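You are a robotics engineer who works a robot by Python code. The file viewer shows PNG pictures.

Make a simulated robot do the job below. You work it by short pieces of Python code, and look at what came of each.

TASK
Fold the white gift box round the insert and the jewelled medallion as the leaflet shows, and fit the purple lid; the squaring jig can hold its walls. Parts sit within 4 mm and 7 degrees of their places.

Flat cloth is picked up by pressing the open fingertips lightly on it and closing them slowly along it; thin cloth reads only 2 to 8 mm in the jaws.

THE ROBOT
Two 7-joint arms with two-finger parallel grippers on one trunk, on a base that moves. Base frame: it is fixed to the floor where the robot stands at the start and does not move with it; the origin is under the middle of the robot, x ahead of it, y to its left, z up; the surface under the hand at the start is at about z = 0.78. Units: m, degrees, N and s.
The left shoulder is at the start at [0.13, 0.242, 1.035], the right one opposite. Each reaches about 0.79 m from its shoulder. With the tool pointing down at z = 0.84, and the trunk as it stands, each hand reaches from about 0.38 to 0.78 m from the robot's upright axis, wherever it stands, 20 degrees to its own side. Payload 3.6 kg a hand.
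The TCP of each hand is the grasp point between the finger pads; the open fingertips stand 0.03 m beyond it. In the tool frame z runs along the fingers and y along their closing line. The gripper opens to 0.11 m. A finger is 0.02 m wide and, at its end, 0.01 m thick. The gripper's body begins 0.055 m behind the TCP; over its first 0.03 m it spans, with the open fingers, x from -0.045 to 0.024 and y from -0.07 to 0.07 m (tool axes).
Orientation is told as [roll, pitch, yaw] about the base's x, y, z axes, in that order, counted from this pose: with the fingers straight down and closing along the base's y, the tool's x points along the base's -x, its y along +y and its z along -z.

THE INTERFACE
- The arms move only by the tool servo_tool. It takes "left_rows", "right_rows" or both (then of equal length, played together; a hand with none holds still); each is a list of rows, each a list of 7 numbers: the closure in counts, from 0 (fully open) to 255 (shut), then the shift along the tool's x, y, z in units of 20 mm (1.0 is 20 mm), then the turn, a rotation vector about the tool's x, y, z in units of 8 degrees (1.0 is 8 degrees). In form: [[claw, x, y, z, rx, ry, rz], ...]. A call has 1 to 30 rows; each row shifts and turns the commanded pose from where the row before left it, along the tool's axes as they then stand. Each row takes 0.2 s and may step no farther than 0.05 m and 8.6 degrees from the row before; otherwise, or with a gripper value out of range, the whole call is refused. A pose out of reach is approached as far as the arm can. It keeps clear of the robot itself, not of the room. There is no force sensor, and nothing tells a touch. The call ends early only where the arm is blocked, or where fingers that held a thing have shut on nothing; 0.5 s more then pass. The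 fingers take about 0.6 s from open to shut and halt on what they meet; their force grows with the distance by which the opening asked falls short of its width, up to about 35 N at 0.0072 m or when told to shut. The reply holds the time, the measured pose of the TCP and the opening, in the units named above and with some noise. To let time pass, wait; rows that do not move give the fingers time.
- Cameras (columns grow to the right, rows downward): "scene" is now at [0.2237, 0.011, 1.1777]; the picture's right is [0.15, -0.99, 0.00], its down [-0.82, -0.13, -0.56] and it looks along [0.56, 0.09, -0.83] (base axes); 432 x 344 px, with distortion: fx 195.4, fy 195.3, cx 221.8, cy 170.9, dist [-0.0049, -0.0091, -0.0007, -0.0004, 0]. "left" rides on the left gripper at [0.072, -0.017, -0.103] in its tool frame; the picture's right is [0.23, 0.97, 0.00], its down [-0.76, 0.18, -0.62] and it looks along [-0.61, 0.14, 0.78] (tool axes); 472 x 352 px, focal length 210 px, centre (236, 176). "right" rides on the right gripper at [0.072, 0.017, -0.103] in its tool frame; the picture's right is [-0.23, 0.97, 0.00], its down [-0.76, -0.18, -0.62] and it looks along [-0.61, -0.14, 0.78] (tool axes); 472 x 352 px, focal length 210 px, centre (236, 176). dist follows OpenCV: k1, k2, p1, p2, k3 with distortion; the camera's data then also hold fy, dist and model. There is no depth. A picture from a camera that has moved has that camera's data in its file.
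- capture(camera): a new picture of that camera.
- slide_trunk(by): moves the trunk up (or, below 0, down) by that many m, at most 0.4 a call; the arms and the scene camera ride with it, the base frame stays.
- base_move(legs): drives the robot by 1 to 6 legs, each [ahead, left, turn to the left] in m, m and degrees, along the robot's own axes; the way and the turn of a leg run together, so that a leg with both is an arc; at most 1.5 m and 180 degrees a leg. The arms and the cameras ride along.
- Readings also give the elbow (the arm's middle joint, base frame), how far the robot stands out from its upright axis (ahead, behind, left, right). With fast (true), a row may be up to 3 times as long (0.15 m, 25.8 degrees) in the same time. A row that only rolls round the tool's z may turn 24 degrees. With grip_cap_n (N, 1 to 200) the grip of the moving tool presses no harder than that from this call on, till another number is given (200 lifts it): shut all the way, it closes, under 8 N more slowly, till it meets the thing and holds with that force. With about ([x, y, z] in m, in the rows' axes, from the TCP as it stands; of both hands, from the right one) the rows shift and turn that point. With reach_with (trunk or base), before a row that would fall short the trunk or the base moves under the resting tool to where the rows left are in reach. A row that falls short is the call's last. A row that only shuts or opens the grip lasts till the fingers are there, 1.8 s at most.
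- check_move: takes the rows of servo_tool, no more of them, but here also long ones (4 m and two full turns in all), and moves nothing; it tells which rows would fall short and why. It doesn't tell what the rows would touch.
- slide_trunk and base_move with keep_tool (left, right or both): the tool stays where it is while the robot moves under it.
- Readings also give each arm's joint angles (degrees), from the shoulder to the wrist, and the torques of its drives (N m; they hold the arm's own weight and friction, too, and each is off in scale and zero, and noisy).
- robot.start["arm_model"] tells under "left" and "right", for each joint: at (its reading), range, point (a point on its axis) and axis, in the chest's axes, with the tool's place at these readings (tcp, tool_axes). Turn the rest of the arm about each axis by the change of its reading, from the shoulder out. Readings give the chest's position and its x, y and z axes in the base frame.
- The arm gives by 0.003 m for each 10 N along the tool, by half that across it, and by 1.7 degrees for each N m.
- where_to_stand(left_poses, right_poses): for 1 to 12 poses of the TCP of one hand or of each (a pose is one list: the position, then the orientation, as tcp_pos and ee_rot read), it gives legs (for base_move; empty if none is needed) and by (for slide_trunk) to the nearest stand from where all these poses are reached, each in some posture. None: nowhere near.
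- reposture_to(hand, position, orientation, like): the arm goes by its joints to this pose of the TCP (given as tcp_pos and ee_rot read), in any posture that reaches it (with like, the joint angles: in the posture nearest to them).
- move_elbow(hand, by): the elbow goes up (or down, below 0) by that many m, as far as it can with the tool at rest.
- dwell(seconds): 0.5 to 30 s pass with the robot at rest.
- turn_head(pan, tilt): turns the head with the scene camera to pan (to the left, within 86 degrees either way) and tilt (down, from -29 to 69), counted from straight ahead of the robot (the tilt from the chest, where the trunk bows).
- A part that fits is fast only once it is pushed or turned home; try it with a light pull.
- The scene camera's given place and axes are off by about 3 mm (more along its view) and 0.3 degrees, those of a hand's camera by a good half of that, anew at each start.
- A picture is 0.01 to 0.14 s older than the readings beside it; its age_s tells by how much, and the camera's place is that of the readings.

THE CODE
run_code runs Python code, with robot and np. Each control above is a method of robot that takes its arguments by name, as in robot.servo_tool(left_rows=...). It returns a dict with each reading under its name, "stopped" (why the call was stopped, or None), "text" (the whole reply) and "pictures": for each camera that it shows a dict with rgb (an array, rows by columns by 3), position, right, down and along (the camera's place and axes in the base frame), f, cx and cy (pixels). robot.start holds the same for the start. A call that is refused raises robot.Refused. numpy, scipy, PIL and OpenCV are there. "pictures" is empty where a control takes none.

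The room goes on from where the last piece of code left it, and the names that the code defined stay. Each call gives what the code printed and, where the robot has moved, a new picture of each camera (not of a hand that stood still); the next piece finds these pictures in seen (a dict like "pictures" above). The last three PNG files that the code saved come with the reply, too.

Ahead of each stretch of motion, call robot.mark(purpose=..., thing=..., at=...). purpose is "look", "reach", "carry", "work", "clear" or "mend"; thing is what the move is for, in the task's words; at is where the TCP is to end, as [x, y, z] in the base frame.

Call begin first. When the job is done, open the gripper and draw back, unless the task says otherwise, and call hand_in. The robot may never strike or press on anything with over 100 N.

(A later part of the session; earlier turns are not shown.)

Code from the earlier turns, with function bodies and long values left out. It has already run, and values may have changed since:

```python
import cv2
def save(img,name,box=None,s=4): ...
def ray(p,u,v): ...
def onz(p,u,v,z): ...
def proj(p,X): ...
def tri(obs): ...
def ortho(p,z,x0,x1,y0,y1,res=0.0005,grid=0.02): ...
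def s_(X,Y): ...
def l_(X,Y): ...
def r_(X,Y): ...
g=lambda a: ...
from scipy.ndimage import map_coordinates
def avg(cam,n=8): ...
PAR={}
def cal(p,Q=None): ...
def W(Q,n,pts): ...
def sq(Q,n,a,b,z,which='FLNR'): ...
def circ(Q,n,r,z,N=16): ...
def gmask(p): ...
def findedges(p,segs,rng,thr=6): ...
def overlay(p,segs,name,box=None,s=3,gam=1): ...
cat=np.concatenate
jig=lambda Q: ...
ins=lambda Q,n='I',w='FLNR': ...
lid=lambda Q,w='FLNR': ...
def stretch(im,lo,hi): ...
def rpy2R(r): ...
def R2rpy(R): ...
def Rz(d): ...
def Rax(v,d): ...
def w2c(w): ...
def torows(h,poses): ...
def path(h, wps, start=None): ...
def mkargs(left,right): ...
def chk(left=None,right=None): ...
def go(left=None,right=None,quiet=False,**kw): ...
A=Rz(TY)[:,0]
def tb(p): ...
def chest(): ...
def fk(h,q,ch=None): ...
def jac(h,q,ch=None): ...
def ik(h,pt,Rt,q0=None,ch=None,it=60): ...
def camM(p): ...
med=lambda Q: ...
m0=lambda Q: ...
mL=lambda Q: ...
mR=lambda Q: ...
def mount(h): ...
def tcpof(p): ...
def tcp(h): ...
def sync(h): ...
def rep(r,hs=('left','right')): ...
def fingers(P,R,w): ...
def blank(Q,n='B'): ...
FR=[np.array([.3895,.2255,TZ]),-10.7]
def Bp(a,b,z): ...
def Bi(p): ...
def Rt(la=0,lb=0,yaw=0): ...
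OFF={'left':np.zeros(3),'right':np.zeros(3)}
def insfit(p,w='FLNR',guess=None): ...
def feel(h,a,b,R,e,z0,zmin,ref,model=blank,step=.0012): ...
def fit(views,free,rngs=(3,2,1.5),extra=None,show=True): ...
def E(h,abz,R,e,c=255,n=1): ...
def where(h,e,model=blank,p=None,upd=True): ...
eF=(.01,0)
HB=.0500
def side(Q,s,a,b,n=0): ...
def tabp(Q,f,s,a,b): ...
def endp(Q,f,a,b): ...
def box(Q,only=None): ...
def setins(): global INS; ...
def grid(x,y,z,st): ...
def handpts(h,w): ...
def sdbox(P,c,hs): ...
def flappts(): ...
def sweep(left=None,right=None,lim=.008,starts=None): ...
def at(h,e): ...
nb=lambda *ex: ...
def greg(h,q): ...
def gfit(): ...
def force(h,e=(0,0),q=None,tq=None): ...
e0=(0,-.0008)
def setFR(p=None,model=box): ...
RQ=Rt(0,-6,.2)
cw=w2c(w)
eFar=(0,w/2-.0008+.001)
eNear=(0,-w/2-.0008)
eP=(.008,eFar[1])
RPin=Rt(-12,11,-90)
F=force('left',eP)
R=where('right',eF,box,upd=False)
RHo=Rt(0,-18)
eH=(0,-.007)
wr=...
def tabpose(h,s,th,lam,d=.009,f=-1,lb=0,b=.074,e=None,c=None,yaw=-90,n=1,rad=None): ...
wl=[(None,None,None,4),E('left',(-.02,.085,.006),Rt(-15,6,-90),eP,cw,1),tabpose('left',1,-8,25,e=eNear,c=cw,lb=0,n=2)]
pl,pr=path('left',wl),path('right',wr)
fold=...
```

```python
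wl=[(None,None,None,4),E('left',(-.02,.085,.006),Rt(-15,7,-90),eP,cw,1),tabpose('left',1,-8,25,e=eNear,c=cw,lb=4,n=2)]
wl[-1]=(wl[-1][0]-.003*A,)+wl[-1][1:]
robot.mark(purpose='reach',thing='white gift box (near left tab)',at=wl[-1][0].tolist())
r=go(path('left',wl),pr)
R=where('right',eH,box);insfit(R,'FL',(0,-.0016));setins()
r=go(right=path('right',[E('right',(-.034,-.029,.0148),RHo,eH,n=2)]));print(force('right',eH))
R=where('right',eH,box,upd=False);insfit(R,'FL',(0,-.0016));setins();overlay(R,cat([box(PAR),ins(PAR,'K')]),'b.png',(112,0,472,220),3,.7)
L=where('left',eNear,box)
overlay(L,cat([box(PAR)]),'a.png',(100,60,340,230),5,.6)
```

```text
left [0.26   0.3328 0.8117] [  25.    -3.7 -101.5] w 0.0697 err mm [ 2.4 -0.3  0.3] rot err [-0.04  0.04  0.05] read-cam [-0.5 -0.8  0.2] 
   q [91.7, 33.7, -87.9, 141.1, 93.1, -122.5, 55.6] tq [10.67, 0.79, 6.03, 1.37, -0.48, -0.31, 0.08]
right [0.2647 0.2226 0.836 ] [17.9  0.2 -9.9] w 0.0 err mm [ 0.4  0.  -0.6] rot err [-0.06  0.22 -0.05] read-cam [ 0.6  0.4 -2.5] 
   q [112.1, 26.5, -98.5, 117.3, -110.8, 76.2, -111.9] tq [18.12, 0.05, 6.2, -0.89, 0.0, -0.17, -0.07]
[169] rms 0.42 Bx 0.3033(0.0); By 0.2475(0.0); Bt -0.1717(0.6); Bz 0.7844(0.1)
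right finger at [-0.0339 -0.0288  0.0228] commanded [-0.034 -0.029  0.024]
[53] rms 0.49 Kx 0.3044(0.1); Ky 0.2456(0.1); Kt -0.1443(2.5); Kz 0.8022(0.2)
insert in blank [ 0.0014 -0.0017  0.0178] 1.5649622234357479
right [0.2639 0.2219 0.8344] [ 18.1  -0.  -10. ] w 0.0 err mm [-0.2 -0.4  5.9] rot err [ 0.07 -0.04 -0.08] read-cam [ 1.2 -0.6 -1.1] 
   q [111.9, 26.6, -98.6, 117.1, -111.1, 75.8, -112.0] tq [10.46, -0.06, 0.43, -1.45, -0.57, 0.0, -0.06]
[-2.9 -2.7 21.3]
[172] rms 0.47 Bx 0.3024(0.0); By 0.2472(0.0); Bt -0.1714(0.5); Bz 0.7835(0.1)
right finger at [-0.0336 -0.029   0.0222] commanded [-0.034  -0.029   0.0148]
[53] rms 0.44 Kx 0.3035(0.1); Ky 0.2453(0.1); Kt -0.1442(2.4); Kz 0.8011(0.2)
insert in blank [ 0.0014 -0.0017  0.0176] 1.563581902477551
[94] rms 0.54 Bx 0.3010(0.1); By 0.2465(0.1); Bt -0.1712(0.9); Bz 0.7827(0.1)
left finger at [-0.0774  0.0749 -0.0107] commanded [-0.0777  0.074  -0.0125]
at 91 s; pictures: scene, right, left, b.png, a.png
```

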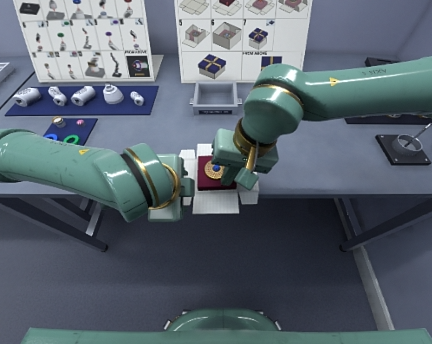

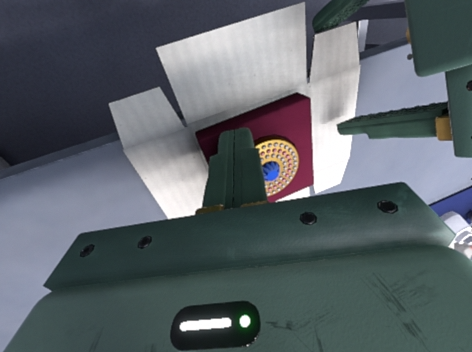

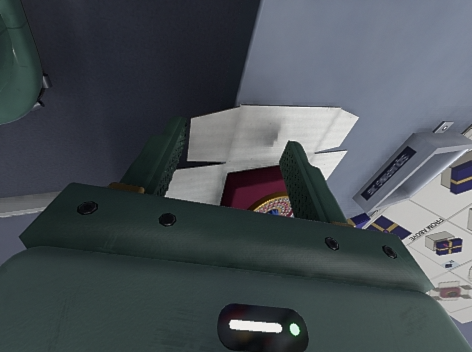

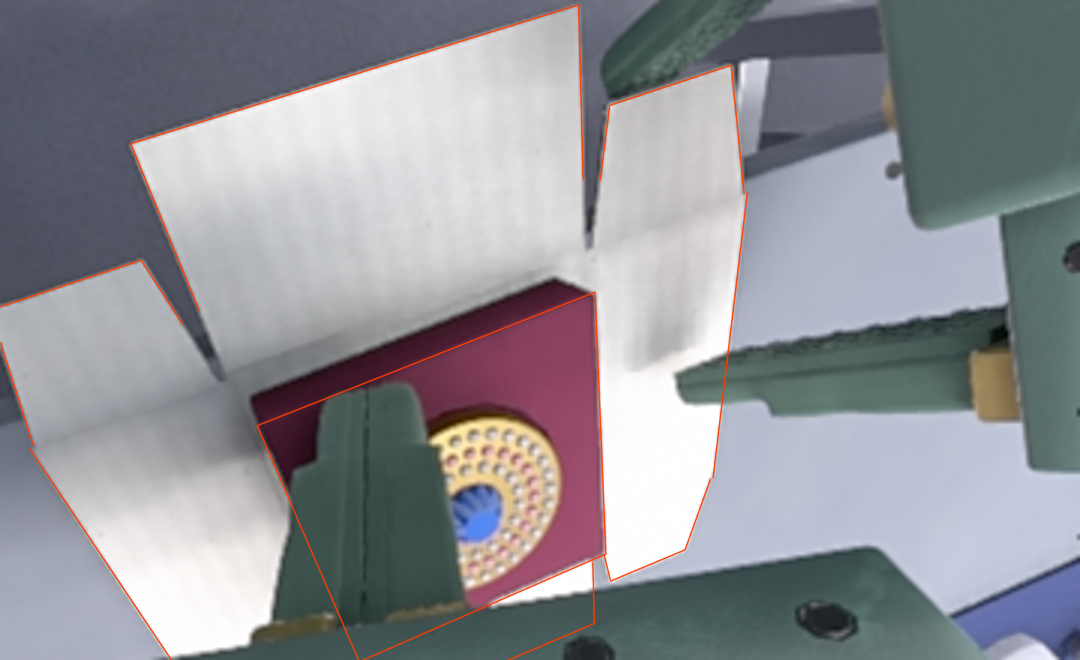

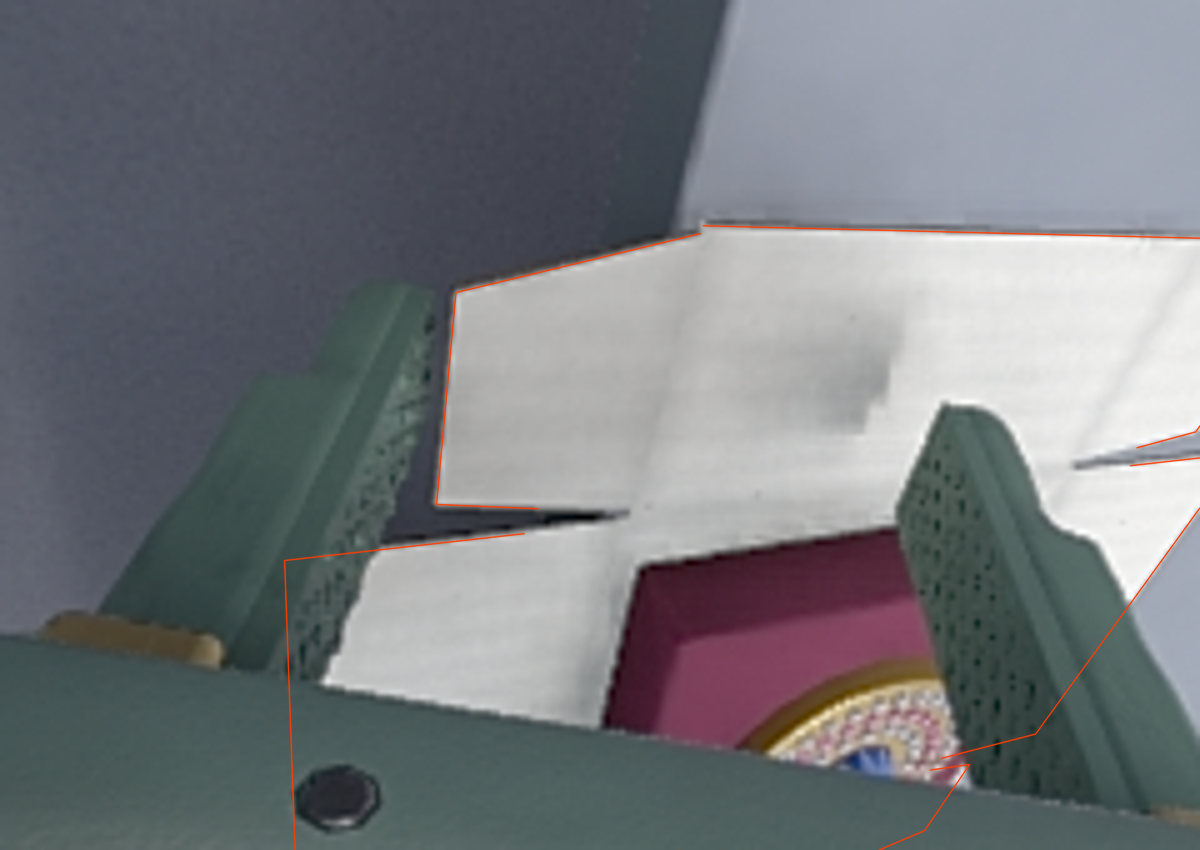

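```python
robot.mark(purpose='work',thing='white gift box (near left tab)',at=tabpose('left',1,115,0,e=eNear,c=cw,rad=.023)[0].tolist())
fold=[tabpose('left',1,th,lam,e=eNear,c=cw,lb=4,d=.01) for th,lam in((0,25),(12,25),(28,22),(46,16))]
r=go(path('left',fold),path('right',[E('right',(-.034,-.029,.0172),RHo,eH,n=1)]));print(force('left',eNear))
PAR['NLt']=np.radians(46)
R=avg('right',2);L=avg('left',2)
fit([(R,box)],['Bx','By','Bt','Bz','NLt','wLt'],(6,3,2));overlay(R,box(PAR),'b.png',(212,0,472,220),4,.7)
fit([(L,box)],['Bx','By','Bt','Bz','NLt','wLt'],(6,3,2));overlay(L,box(PAR),'a.png',(100,60,380,230),4,.6)
```

```text
left [0.2731 0.329  0.8313] [  15.8   -3.7 -101.2] w 0.0699 err mm [-0.1 -0.6 -0.2] rot err [ 0.22  0.17 -0.23] read-cam [ 0.1 -1.3  1. ] 
   q [95.5, 34.2, -82.4, 133.9, 106.4, -117.9, 46.7] tq [12.54, 1.25, 6.92, 0.15, -0.88, -0.4, 0.06]
right [0.2651 0.2205 0.8344] [ 18.    0.  -10.1] w 0.0 err mm [ 1.  -1.8  3.5] rot err [ 0.05  0.04 -0.24] read-cam [ 0.2  0.8 -1.1] 
   q [112.0, 26.6, -98.5, 117.2, -111.0, 75.9, -111.8] tq [12.84, -0.04, 2.18, -1.33, -0.29, 0.06, -0.14]
[-2.4  0.5 -0.1]
[171] rms 0.48 Bx 0.3036(0.0); By 0.2456(0.0); Bt -0.1770(0.6); Bz 0.7836(0.1); NLt 0.7302(5.3); wLt 0.0286(2.8)
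[77] rms 0.43 Bx 0.3035(0.3); By 0.2468(0.2); Bt -0.1757(1.4); Bz 0.7819(0.2); NLt 0.7025(7.7); wLt 0.0374(6.2)
at 92 s; pictures: scene, left, b.png, a.png
```

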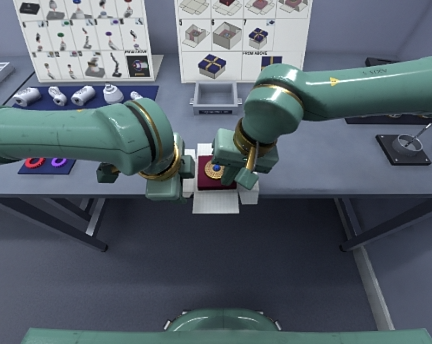

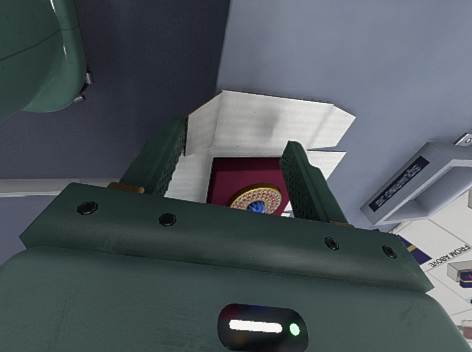

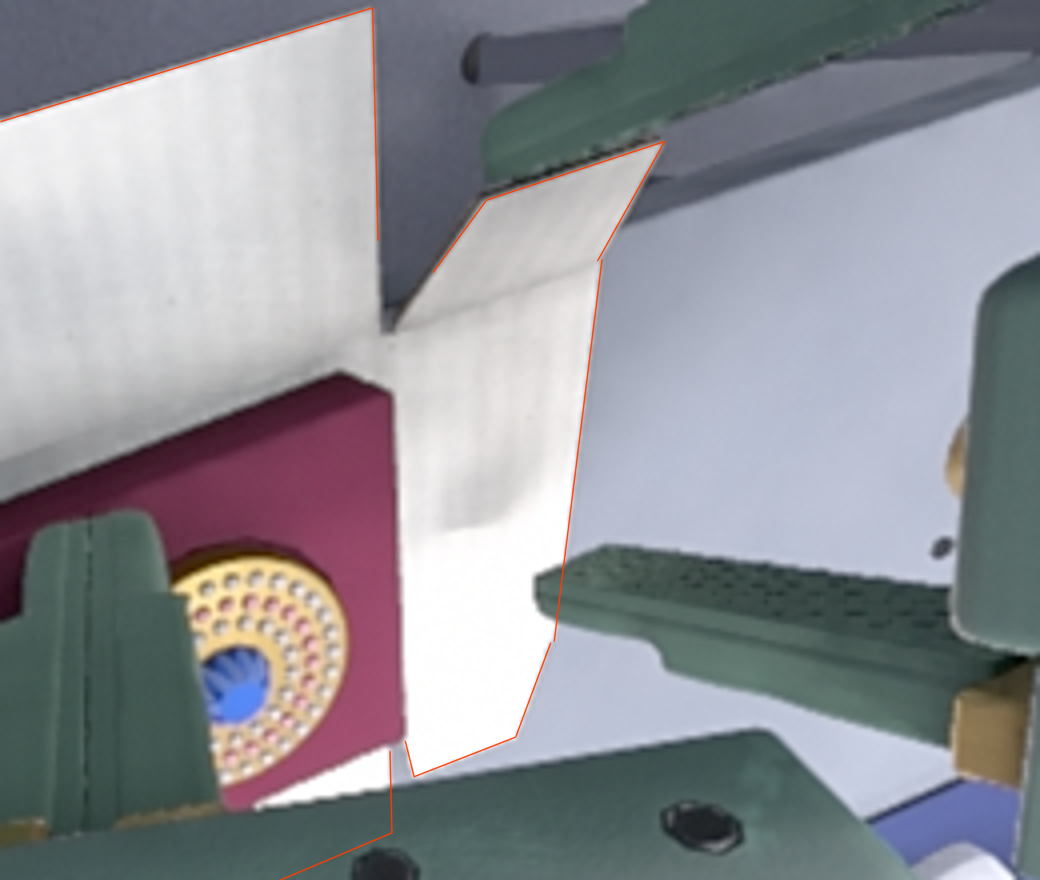

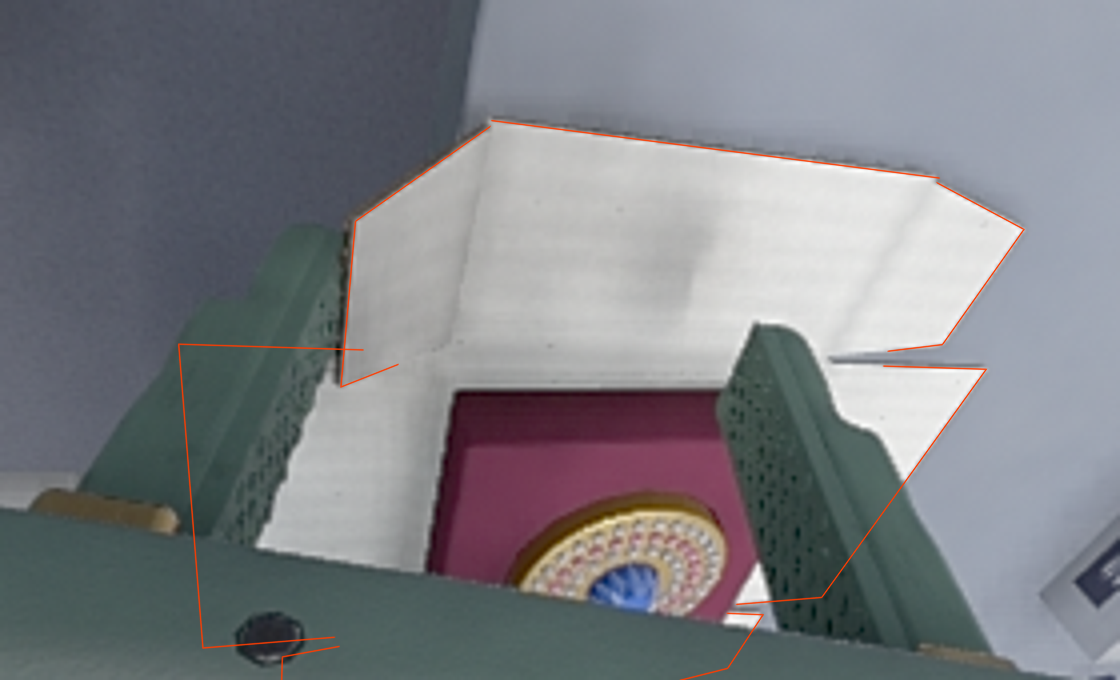

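```python
fold=[tabpose('left',1,th,lam,e=eNear,c=cw,lb=4,d=.009) for th,lam in((64,9),(82,3))]+[tabpose('left',1,th,0,e=eNear,c=cw,rad=.023,lb=3) for th in(100,118)]
r=go(path('left',fold));print(force('left',eNear))
PAR['NLt']=np.radians(112)
R=avg('right',2);fit([(R,box)],['Bx','By','Bt','Bz','NLt','wLt'],(8,4,2));print(np.degrees(PAR['NLt']));overlay(R,box(PAR),'b.png',(212,0,472,220),4,.7)
r=go(path('left',[tabpose('left',1,72,0,e=eNear,c=cw,lb=3,d=.009,n=2)]));print(force('left',eNear))
def scan(p,key,lo,hi,parts,show=True):
    best=[];q=cal(p);img=cv2.GaussianBlur(p['rgb'].astype(np.float32),(0,0),.8)
    for th in np.arange(lo,hi+.1,1.):
        uv=proj(q,box(dict(PAR,**{key:np.radians(th)}),parts));sc=0
        for a,b in uv:
            d=(b-a)/(np.linalg.norm(b-a)+1e-9);nn=np.array([-d[1],d[0]]);c=a+(b-a)*np.linspace(.1,.9,12)[:,None]
            f=lambda x:np.stack([map_coordinates(img[...,k],[x[:,1],x[:,0]],order=1) for k in range(3)],1)
            sc+=np.minimum(np.linalg.norm(f(c+nn)-f(c-nn),axis=1),40).mean()
        best.append((sc,th))
    PAR[key]=np.radians(max(best)[1])
    if show:print(key,'scan',max(best))
R=avg('right',2);scan(R,'NLt',50,125,['NL']);fit([(R,box)],['Bx','By','Bt','Bz','NLt','wLt'],(4,2));print(np.degrees(PAR['NLt']));overlay(R,box(PAR),'a.png',(212,0,472,220),4,.7)
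```

```text
left [0.3131 0.3205 0.8317] [   0.2   -3.  -100.1] w 0.0698 err mm [ 2.1 -2.  -0.2] rot err [-0.   -0.17 -0.16] read-cam [-0.4 -0.4 -0.1] 
   q [96.6, 31.9, -79.7, 114.9, 122.2, -116.4, 31.5] tq [14.06, 0.06, 7.81, 0.12, -0.4, -0.18, -0.02]
[-1.5 -0.2 -0.7]
[149] rms 0.44 Bx 0.3037(0.0); By 0.2457(0.1); Bt -0.1766(0.6); Bz 0.7836(0.1); NLt 2.0688(7.8); wLt -0.0005(3.4)
118.531322689265
left [0.2921 0.3256 0.8306] [   0.3   -3.  -100. ] w 0.0695 err mm [ 1.2 -0.4 -0.5] rot err [-0.05 -0.31 -0.07] read-cam [ 2.3 -3.   1.1] 
   q [97.0, 32.8, -80.7, 119.5, 121.9, -115.6, 34.9] tq [13.66, 0.51, 7.02, 0.22, -0.11, -0.03, 0.01]
[-0.1 -0.2  0. ]
NLt scan (np.float32(61.79389), np.float64(75.0))
[156] rms 0.41 Bx 0.3037(0.0); By 0.2457(0.1); Bt -0.1766(0.6); Bz 0.7836(0.1); NLt 1.2904(5.8); wLt -0.0084(2.9)
73.93543687453608
at 95 s; pictures: scene, left, b.png, a.png
```

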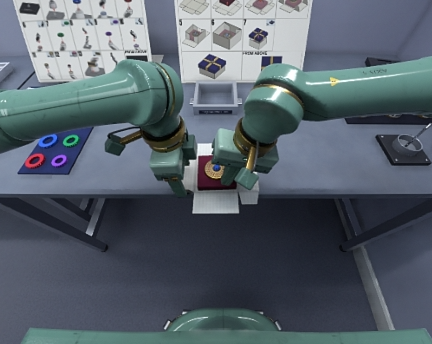

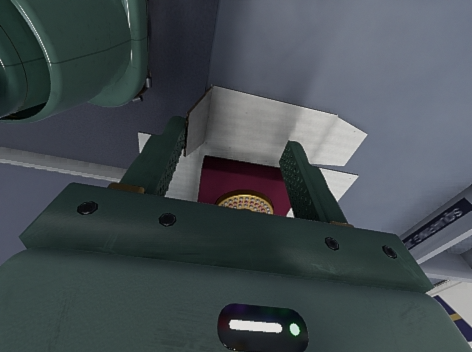

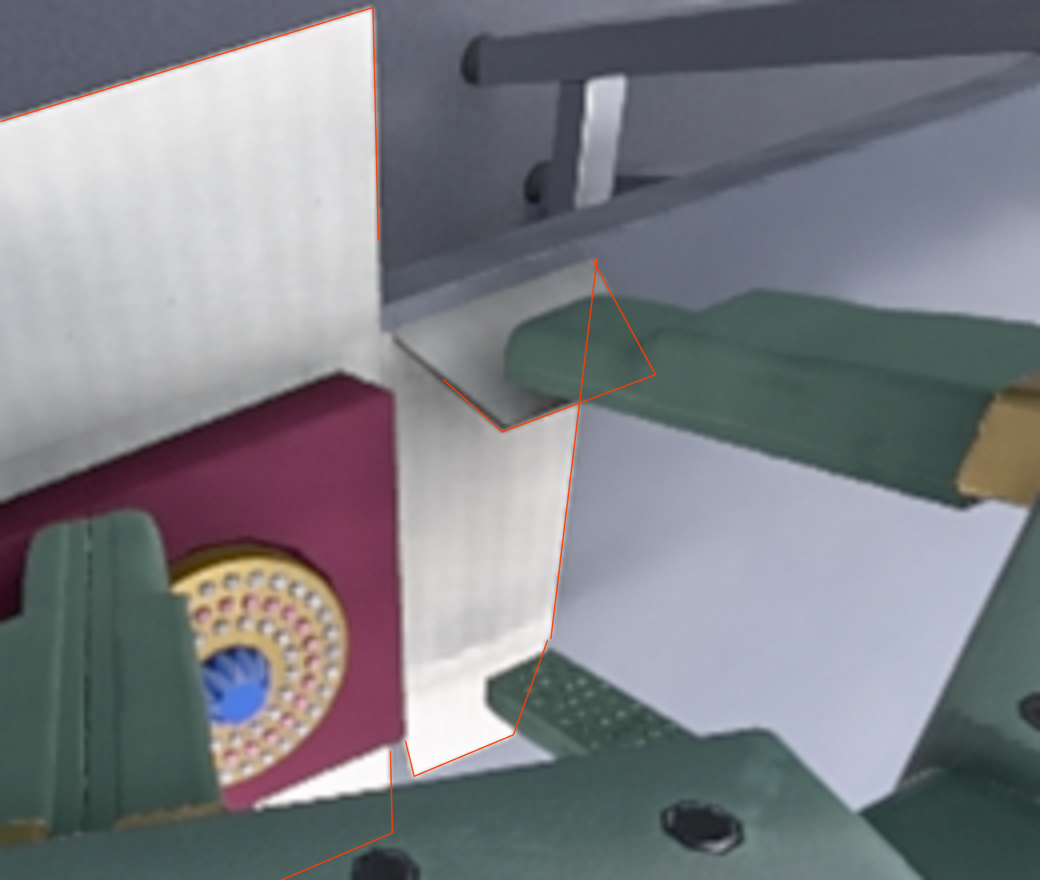

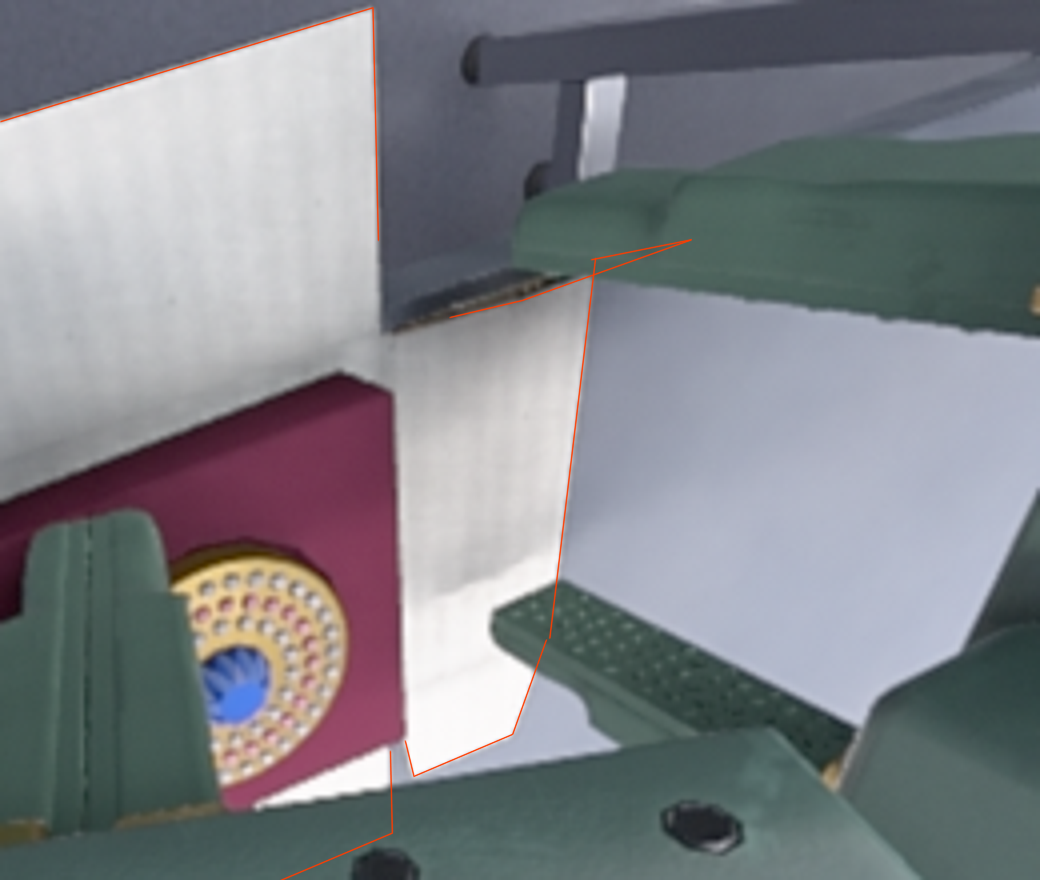

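```python
L=avg('left');fit([(L,box)],['Bx','By','Bt','Bz','NLt','wLt'],(6,3,2));print(np.degrees(PAR['NLt']));where('left',eNear,box,p=L,upd=False)
overlay(L,None,'a.png',(150,70,260,180),9,.45)
```

```text
[83] rms 0.46 Bx 0.3029(0.2); By 0.2472(0.2); Bt -0.1758(1.1); Bz 0.7813(0.2); NLt 1.2521(9.1); wLt 0.0008(5.6)
71.73962896314822
[83] rms 0.46 Bx 0.3029(0.1); By 0.2472(0.1); Bt -0.1758(1.1); Bz 0.7813(0.1)
left finger at [-0.0599  0.0737  0.022 ] commanded [-0.0588  0.074   0.0214]
at 95 s; pictures: a.png
```

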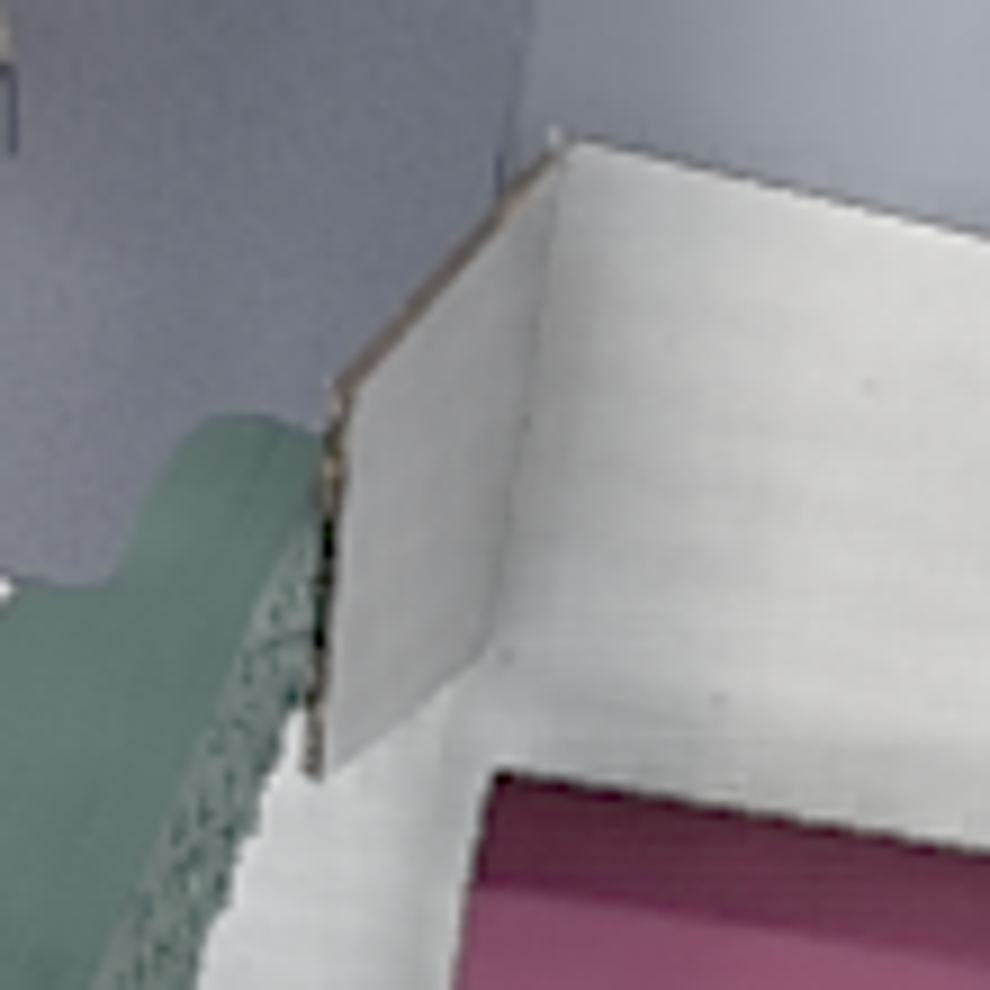

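```python
r=go(path('left',[tabpose('left',1,th,0,e=eNear,c=cw,rad=.023,lb=2) for th in(95,120,140)]));print(force('left',eNear))
R=avg('right',2);scan(R,'NLt',115,160,['NL']);fit([(R,box)],['Bx','By','Bt','Bz','NLt','wLt'],(4,2));print(np.degrees(PAR['NLt']));overlay(R,box(PAR),'b.png',(212,0,472,220),4,.7)
r=go(path('left',[tabpose('left',1,105,0,e=eNear,c=cw,rad=.023,lb=2),tabpose('left',1,66,0,e=eNear,c=cw,lb=3,d=.009,n=1)]));print(force('left',eNear))
L=avg('left',2);scan(L,'NLt',50,125,['NL']);fit([(L,box)],['Bx','By','Bt','Bz','NLt','wLt'],(6,3,2));print(np.degrees(PAR['NLt']));overlay(L,box(PAR),'a.png',(100,60,380,230),4,.6)
```

```text
left [0.3212 0.3205 0.8274] [ -0.3  -1.9 -99.9] w 0.0696 err mm [ 3.1 -0.2  0.6] rot err [ 0.13  0.24 -0.06] read-cam [-0.2 -1.8  0.7] 
   q [95.8, 30.9, -79.5, 112.3, 122.3, -117.9, 30.6] tq [14.57, 0.05, 7.06, 0.44, -0.19, -0.05, 0.11]
[-0.5  0.3  0.8]
NLt scan (np.float32(67.57842), np.float64(140.0))
[150] rms 0.47 Bx 0.3037(0.0); By 0.2458(0.1); Bt -0.1764(0.6); Bz 0.7837(0.1); NLt 2.4355(9.6); wLt -0.0122(3.3)
139.54334833487144
left [0.291  0.3249 0.8283] [  -0.   -3. -100.] w 0.0695 err mm [ 3.  -1.5 -1.5] rot err [ 0.03  0.04 -0.14] read-cam [-0.8 -1.9  1.2] 
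   q [96.2, 32.7, -80.4, 119.5, 122.0, -116.0, 35.1] tq [13.66, 1.0, 7.27, 0.77, -0.19, -0.01, 0.03]
[-0.3 -0.  -0.5]
NLt scan (np.float32(98.364685), np.float64(66.0))
[84] rms 0.46 Bx 0.3042(0.2); By 0.2470(0.2); Bt -0.1767(1.2); Bz 0.7815(0.3); NLt 1.2017(10.9); wLt 0.0021(5.8)
68.84964553344359
at 97 s; pictures: scene, b.png, a.png
```

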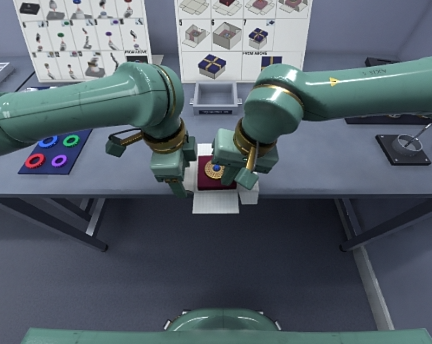

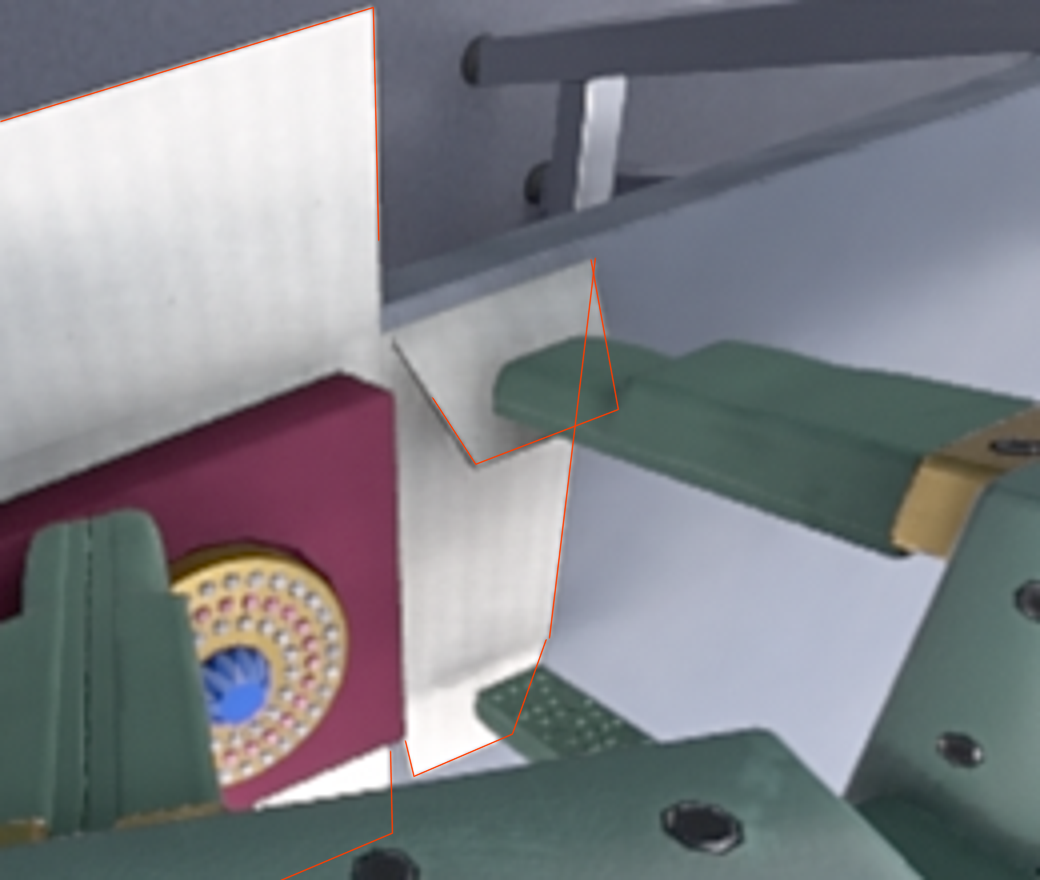

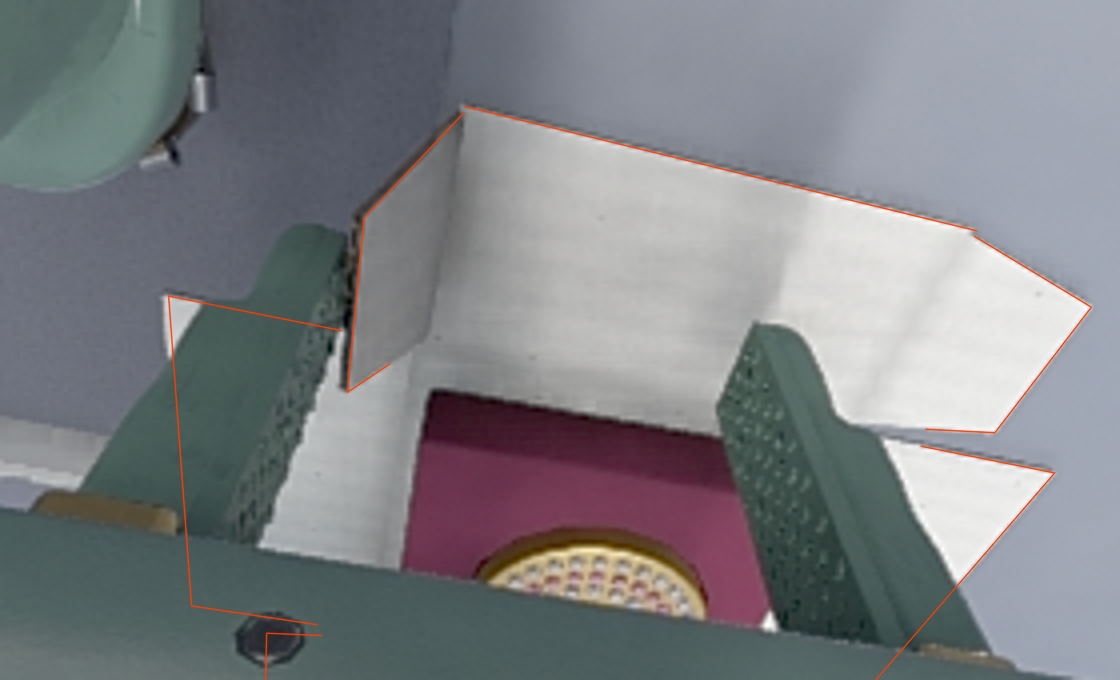

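```python
L=avg('left');fit([(L,box)],['Bx','By','Bt','Bz','NLt','wLt'],(6,3,2));print(np.degrees(PAR['NLt']));where('left',eNear,box,p=L,upd=False)
overlay(L,None,'a.png',(150,70,260,180),9,.45)
R=avg('right');fit([(R,box)],['Bx','By','Bt','Bz','NLt','wLt'],(4,2));print(np.degrees(PAR['NLt']));overlay(R,None,'b.png',(290,20,410,120),9,.7)
```

```text
[84] rms 0.46 Bx 0.3042(0.2); By 0.2471(0.2); Bt -0.1768(1.2); Bz 0.7815(0.2); NLt 1.2006(10.7); wLt 0.0033(5.7)
68.79137148173118
[84] rms 0.47 Bx 0.3042(0.1); By 0.2470(0.1); Bt -0.1768(1.2); Bz 0.7814(0.1)
left finger at [-0.0625  0.073   0.0196] commanded [-0.0618  0.074   0.0201]
[158] rms 0.41 Bx 0.3037(0.0); By 0.2458(0.1); Bt -0.1766(0.6); Bz 0.7837(0.1); NLt 1.2350(4.7); wLt -0.0085(2.9)
70.7631405560249
at 97 s; pictures: a.png, b.png
```

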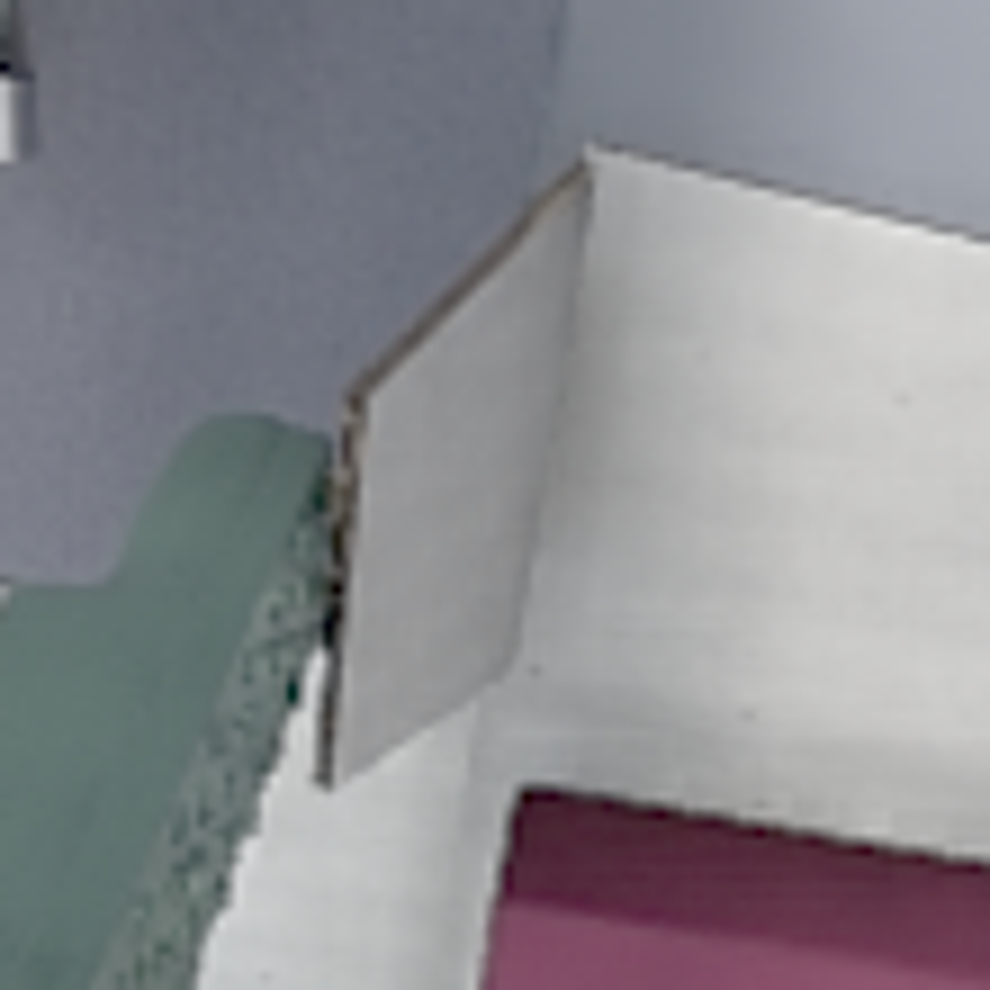

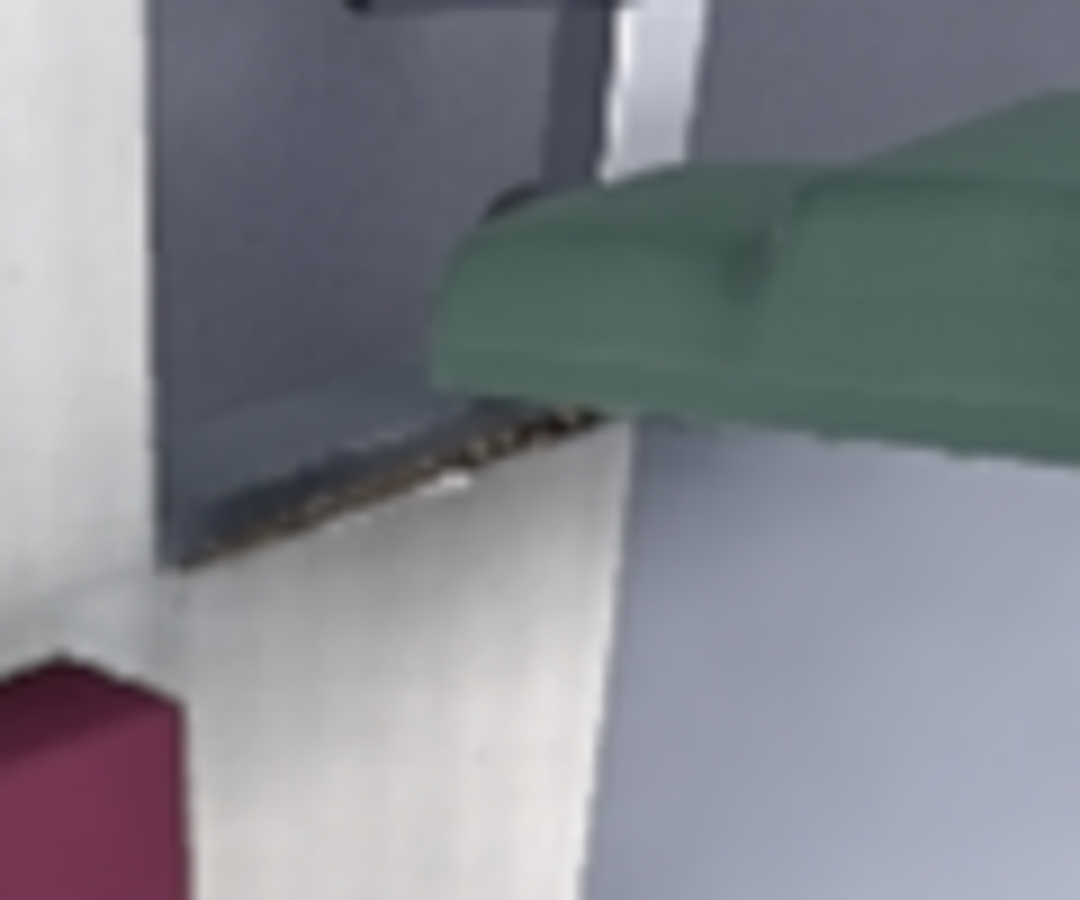

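```python
def wf(s,tw,a,u,n):
    t=np.radians(tw);return np.array([a,s*(HB+u*np.cos(t)-n*np.sin(t)),.0014+u*np.sin(t)+n*np.cos(t)])
L=where('left',eNear,box,p=L);OFF['left'][0]-=.0005
FRy=np.degrees(PAR['Bt'])-FR[1];print(FRy)
def pinchpose(h,s,tw,lb,c,e,n=1,a=-.0487,u=.027,nn=.024,d=.008):
    l=np.radians(lb);return E(h,wf(s,tw,a,u,nn)-d*np.array([0,s*np.sin(l),np.cos(l)]),Rt(0,s*lb,-90),e,c,n)
c2=w2c(.03)
wl=[pinchpose('left',1,0,12,cw,e0,1,a=-.04),pinchpose('left',1,0,26,c2,e0,2,a=-.0487)]
lift=[pinchpose('left',1,tw,lb,255,e0) for tw,lb in((10,23),(20,20),(30,17),(36,15))]
pl=path('left',wl+[(None,None,255)]+lift);sweep(pl,lim=.012);chk(pl)
```

```text
[85] rms 0.63 Bx 0.3037(0.1); By 0.2472(0.1); Bt -0.1751(1.2); Bz 0.7822(0.1)
left finger at [-0.0619  0.073   0.0189] commanded [-0.0618  0.074   0.0201]
-0.13903224205106746
row 1 {'l-NL': 9.9}
row 4 {'l-NL': 9.4}
row 5 {'l-NL': 0.4}
row 6 {'l-NL': 0.5}
row 7 {'l-NL': 0.3}
row 8 {'l-NL': 0.3}
row 9 {'l-NL': 0.5}
swept 9
every row is in reach
at 97 s; pictures: scene
```

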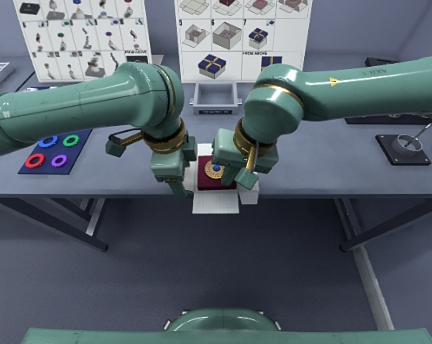

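```python
robot.mark(purpose='work',thing='white gift box (left wall, to free its far tab)',at=lift[-1][0].tolist())
r=go(path('left',wl),quiet=True)
R=avg('right',2);fit([(R,box)],['Bx','By','Bt','Bz','NLt','wLt'],(4,2));print(np.degrees(PAR['NLt']))
r=go(path('left',[(None,None,255)]),grip_cap_n=9);print(force('left'))
if r['left_width']<.004:
    r=go(path('left',lift));print(force('left'))
    PAR['NLt']=np.pi/2
    R=avg('right',2);scan(R,'wLt',0,60,['wL','FL']);fit([(R,box)],['Bx','By','Bt','Bz','wLt'],(4,2));print(np.degrees(PAR['wLt']));insfit(R,'FL',INS[:2]);overlay(R,box(PAR),'a.png',(212,0,472,220),4,.7)
```

```text
[162] rms 0.47 Bx 0.3037(0.0); By 0.2457(0.1); Bt -0.1766(0.6); Bz 0.7837(0.1); NLt 1.2286(3.9); wLt -0.0069(3.1)
70.39582600974838
left [0.2712 0.341  0.8262] [   0.2  -26.3 -100.2] w 0.0016 err mm [ 3.1 -0.7 -0.1] rot err [-0.31 -0.15 -0.19] read-cam [ 0.7 -1.3  0.4] 
   q [76.3, 47.2, -62.4, 130.0, 110.6, -95.8, 15.8] tq [11.39, 1.86, 5.77, 1.56, 0.17, 0.21, 0.06]
[ 1.  -0.1  0.8]
left [0.2673 0.3197 0.8374] [  0.5 -14.7 -99.9] w 0.0016 err mm [ 3.2  0.6 -1.6] rot err [ 0.23 -0.51  0.14] read-cam [-1.6 -1.6  0.8] 
   q [89.2, 37.7, -72.5, 127.4, 116.1, -107.5, 31.9] tq [12.48, -1.62, 6.83, 1.58, 0.39, 1.15, 0.16]
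[ 2.   5.3 -0.3]
wLt scan (np.float32(87.00554), np.float64(26.0))
[138] rms 0.51 Bx 0.3031(0.0); By 0.2478(0.1); Bt -0.1663(0.6); Bz 0.7836(0.1); wLt 0.4609(6.5)
26.409182886072173
[52] rms 0.46 Kx 0.3041(0.1); Ky 0.2459(0.1); Kt -0.1384(2.4); Kz 0.8013(0.2)
insert in blank [ 0.0013 -0.0017  0.0176] 1.5977231362695183
at 101 s; pictures: scene, left, a.png
```

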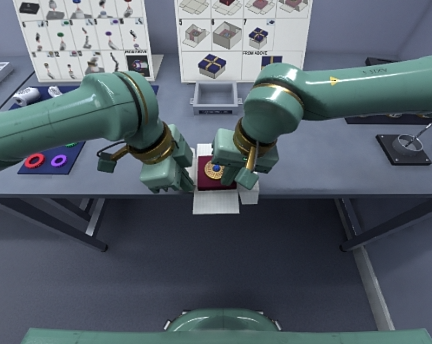

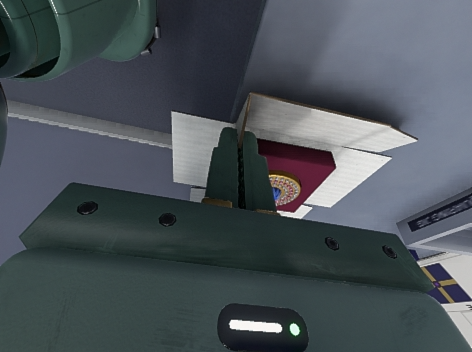

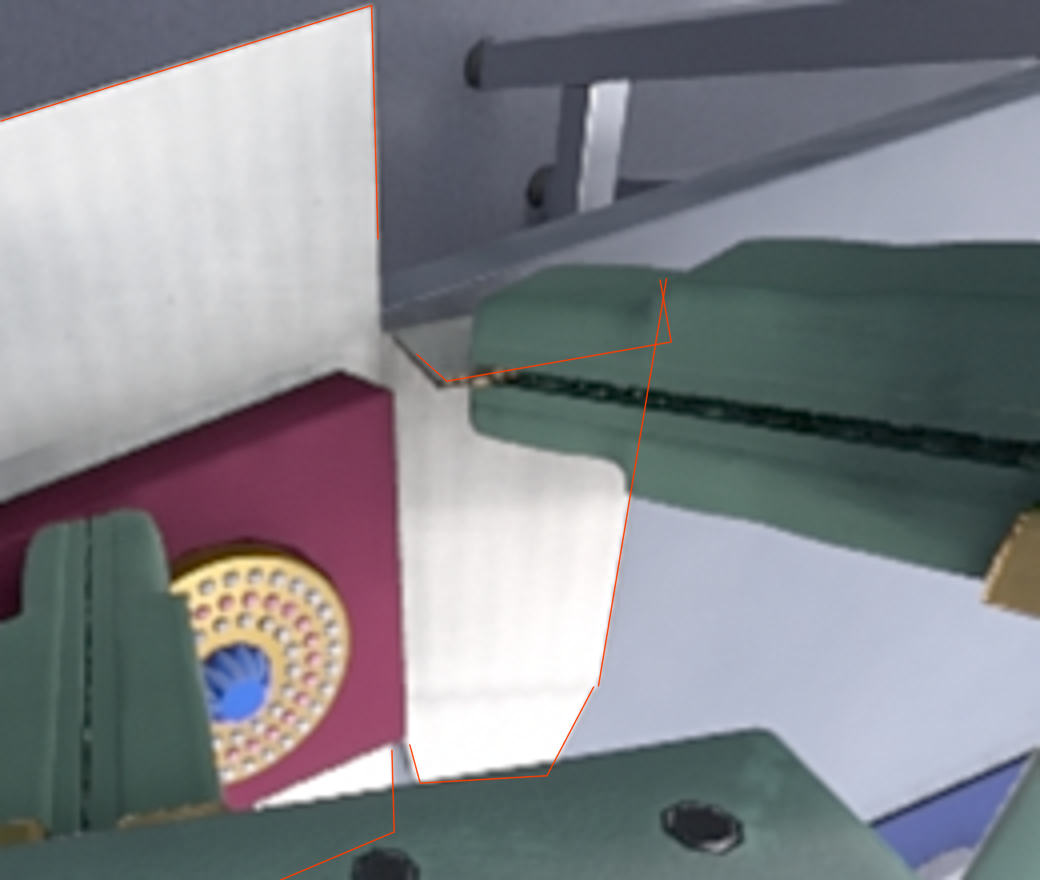

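```python
r=go(path('left',[pinchpose('left',1,tw,lb,255,e0) for tw,lb in((42,13),(47,12))]));print(force('left'))
R=avg('right',2);scan(R,'wLt',0,60,['wL','FL']);fit([(R,box)],['Bx','By','Bt','Bz','wLt'],(4,2));print(np.degrees(PAR['wLt']))
r=go(path('left',[(None,None,w2c(.035))]),grip_cap_n=200)
PAR['NLt']=np.radians(70)
R=avg('right',2);scan(R,'wLt',0,60,['wL','FL']);fit([(R,box)],['Bx','By','Bt','Bz','wLt','NLt','FLt'],(4,2));print(np.degrees([PAR['wLt'],PAR['NLt']]));overlay(R,box(PAR),'a.png',(212,0,472,220),4,.7)
```

```text
left [0.265  0.311  0.8395] [  0.4 -11.5 -99.8] w 0.0016 err mm [ 2.3 -0.2 -0.5] rot err [ 0.42 -0.45  0.15] read-cam [1.  0.2 0.6] 
   q [92.5, 34.6, -75.4, 125.8, 118.0, -110.0, 35.6] tq [13.02, -1.69, 8.1, 0.64, 0.19, 0.94, 0.0]
[ 1.   4.5 -2.4]
wLt scan (np.float32(104.70274), np.float64(32.0))
[133] rms 0.46 Bx 0.3030(0.0); By 0.2478(0.1); Bt -0.1665(0.6); Bz 0.7836(0.1); wLt 0.6115(10.1)
35.03586527293353
left [0.265  0.3091 0.8399] [  0.  -12.  -99.7] w 0.0344 err mm [ 2.3 -2.2 -0.1] rot err [ 0.01 -0.    0.23] read-cam [ 1.3 -1.5  0.3] 
   q [92.4, 34.4, -75.1, 125.4, 118.3, -109.6, 35.2] tq [12.54, 0.92, 7.08, 0.77, -0.18, 0.16, 0.01]
wLt scan (np.float32(147.22006), np.float64(11.0))
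[144] rms 0.43 Bx 0.3030(0.0); By 0.2478(0.1); Bt -0.1662(0.6); Bz 0.7836(0.1); wLt 0.2097(4.0); NLt 1.2390(7.0); FLt 0.0247(14.0)
[12.0144 70.9867]
at 102 s; pictures: scene, left, a.png
```

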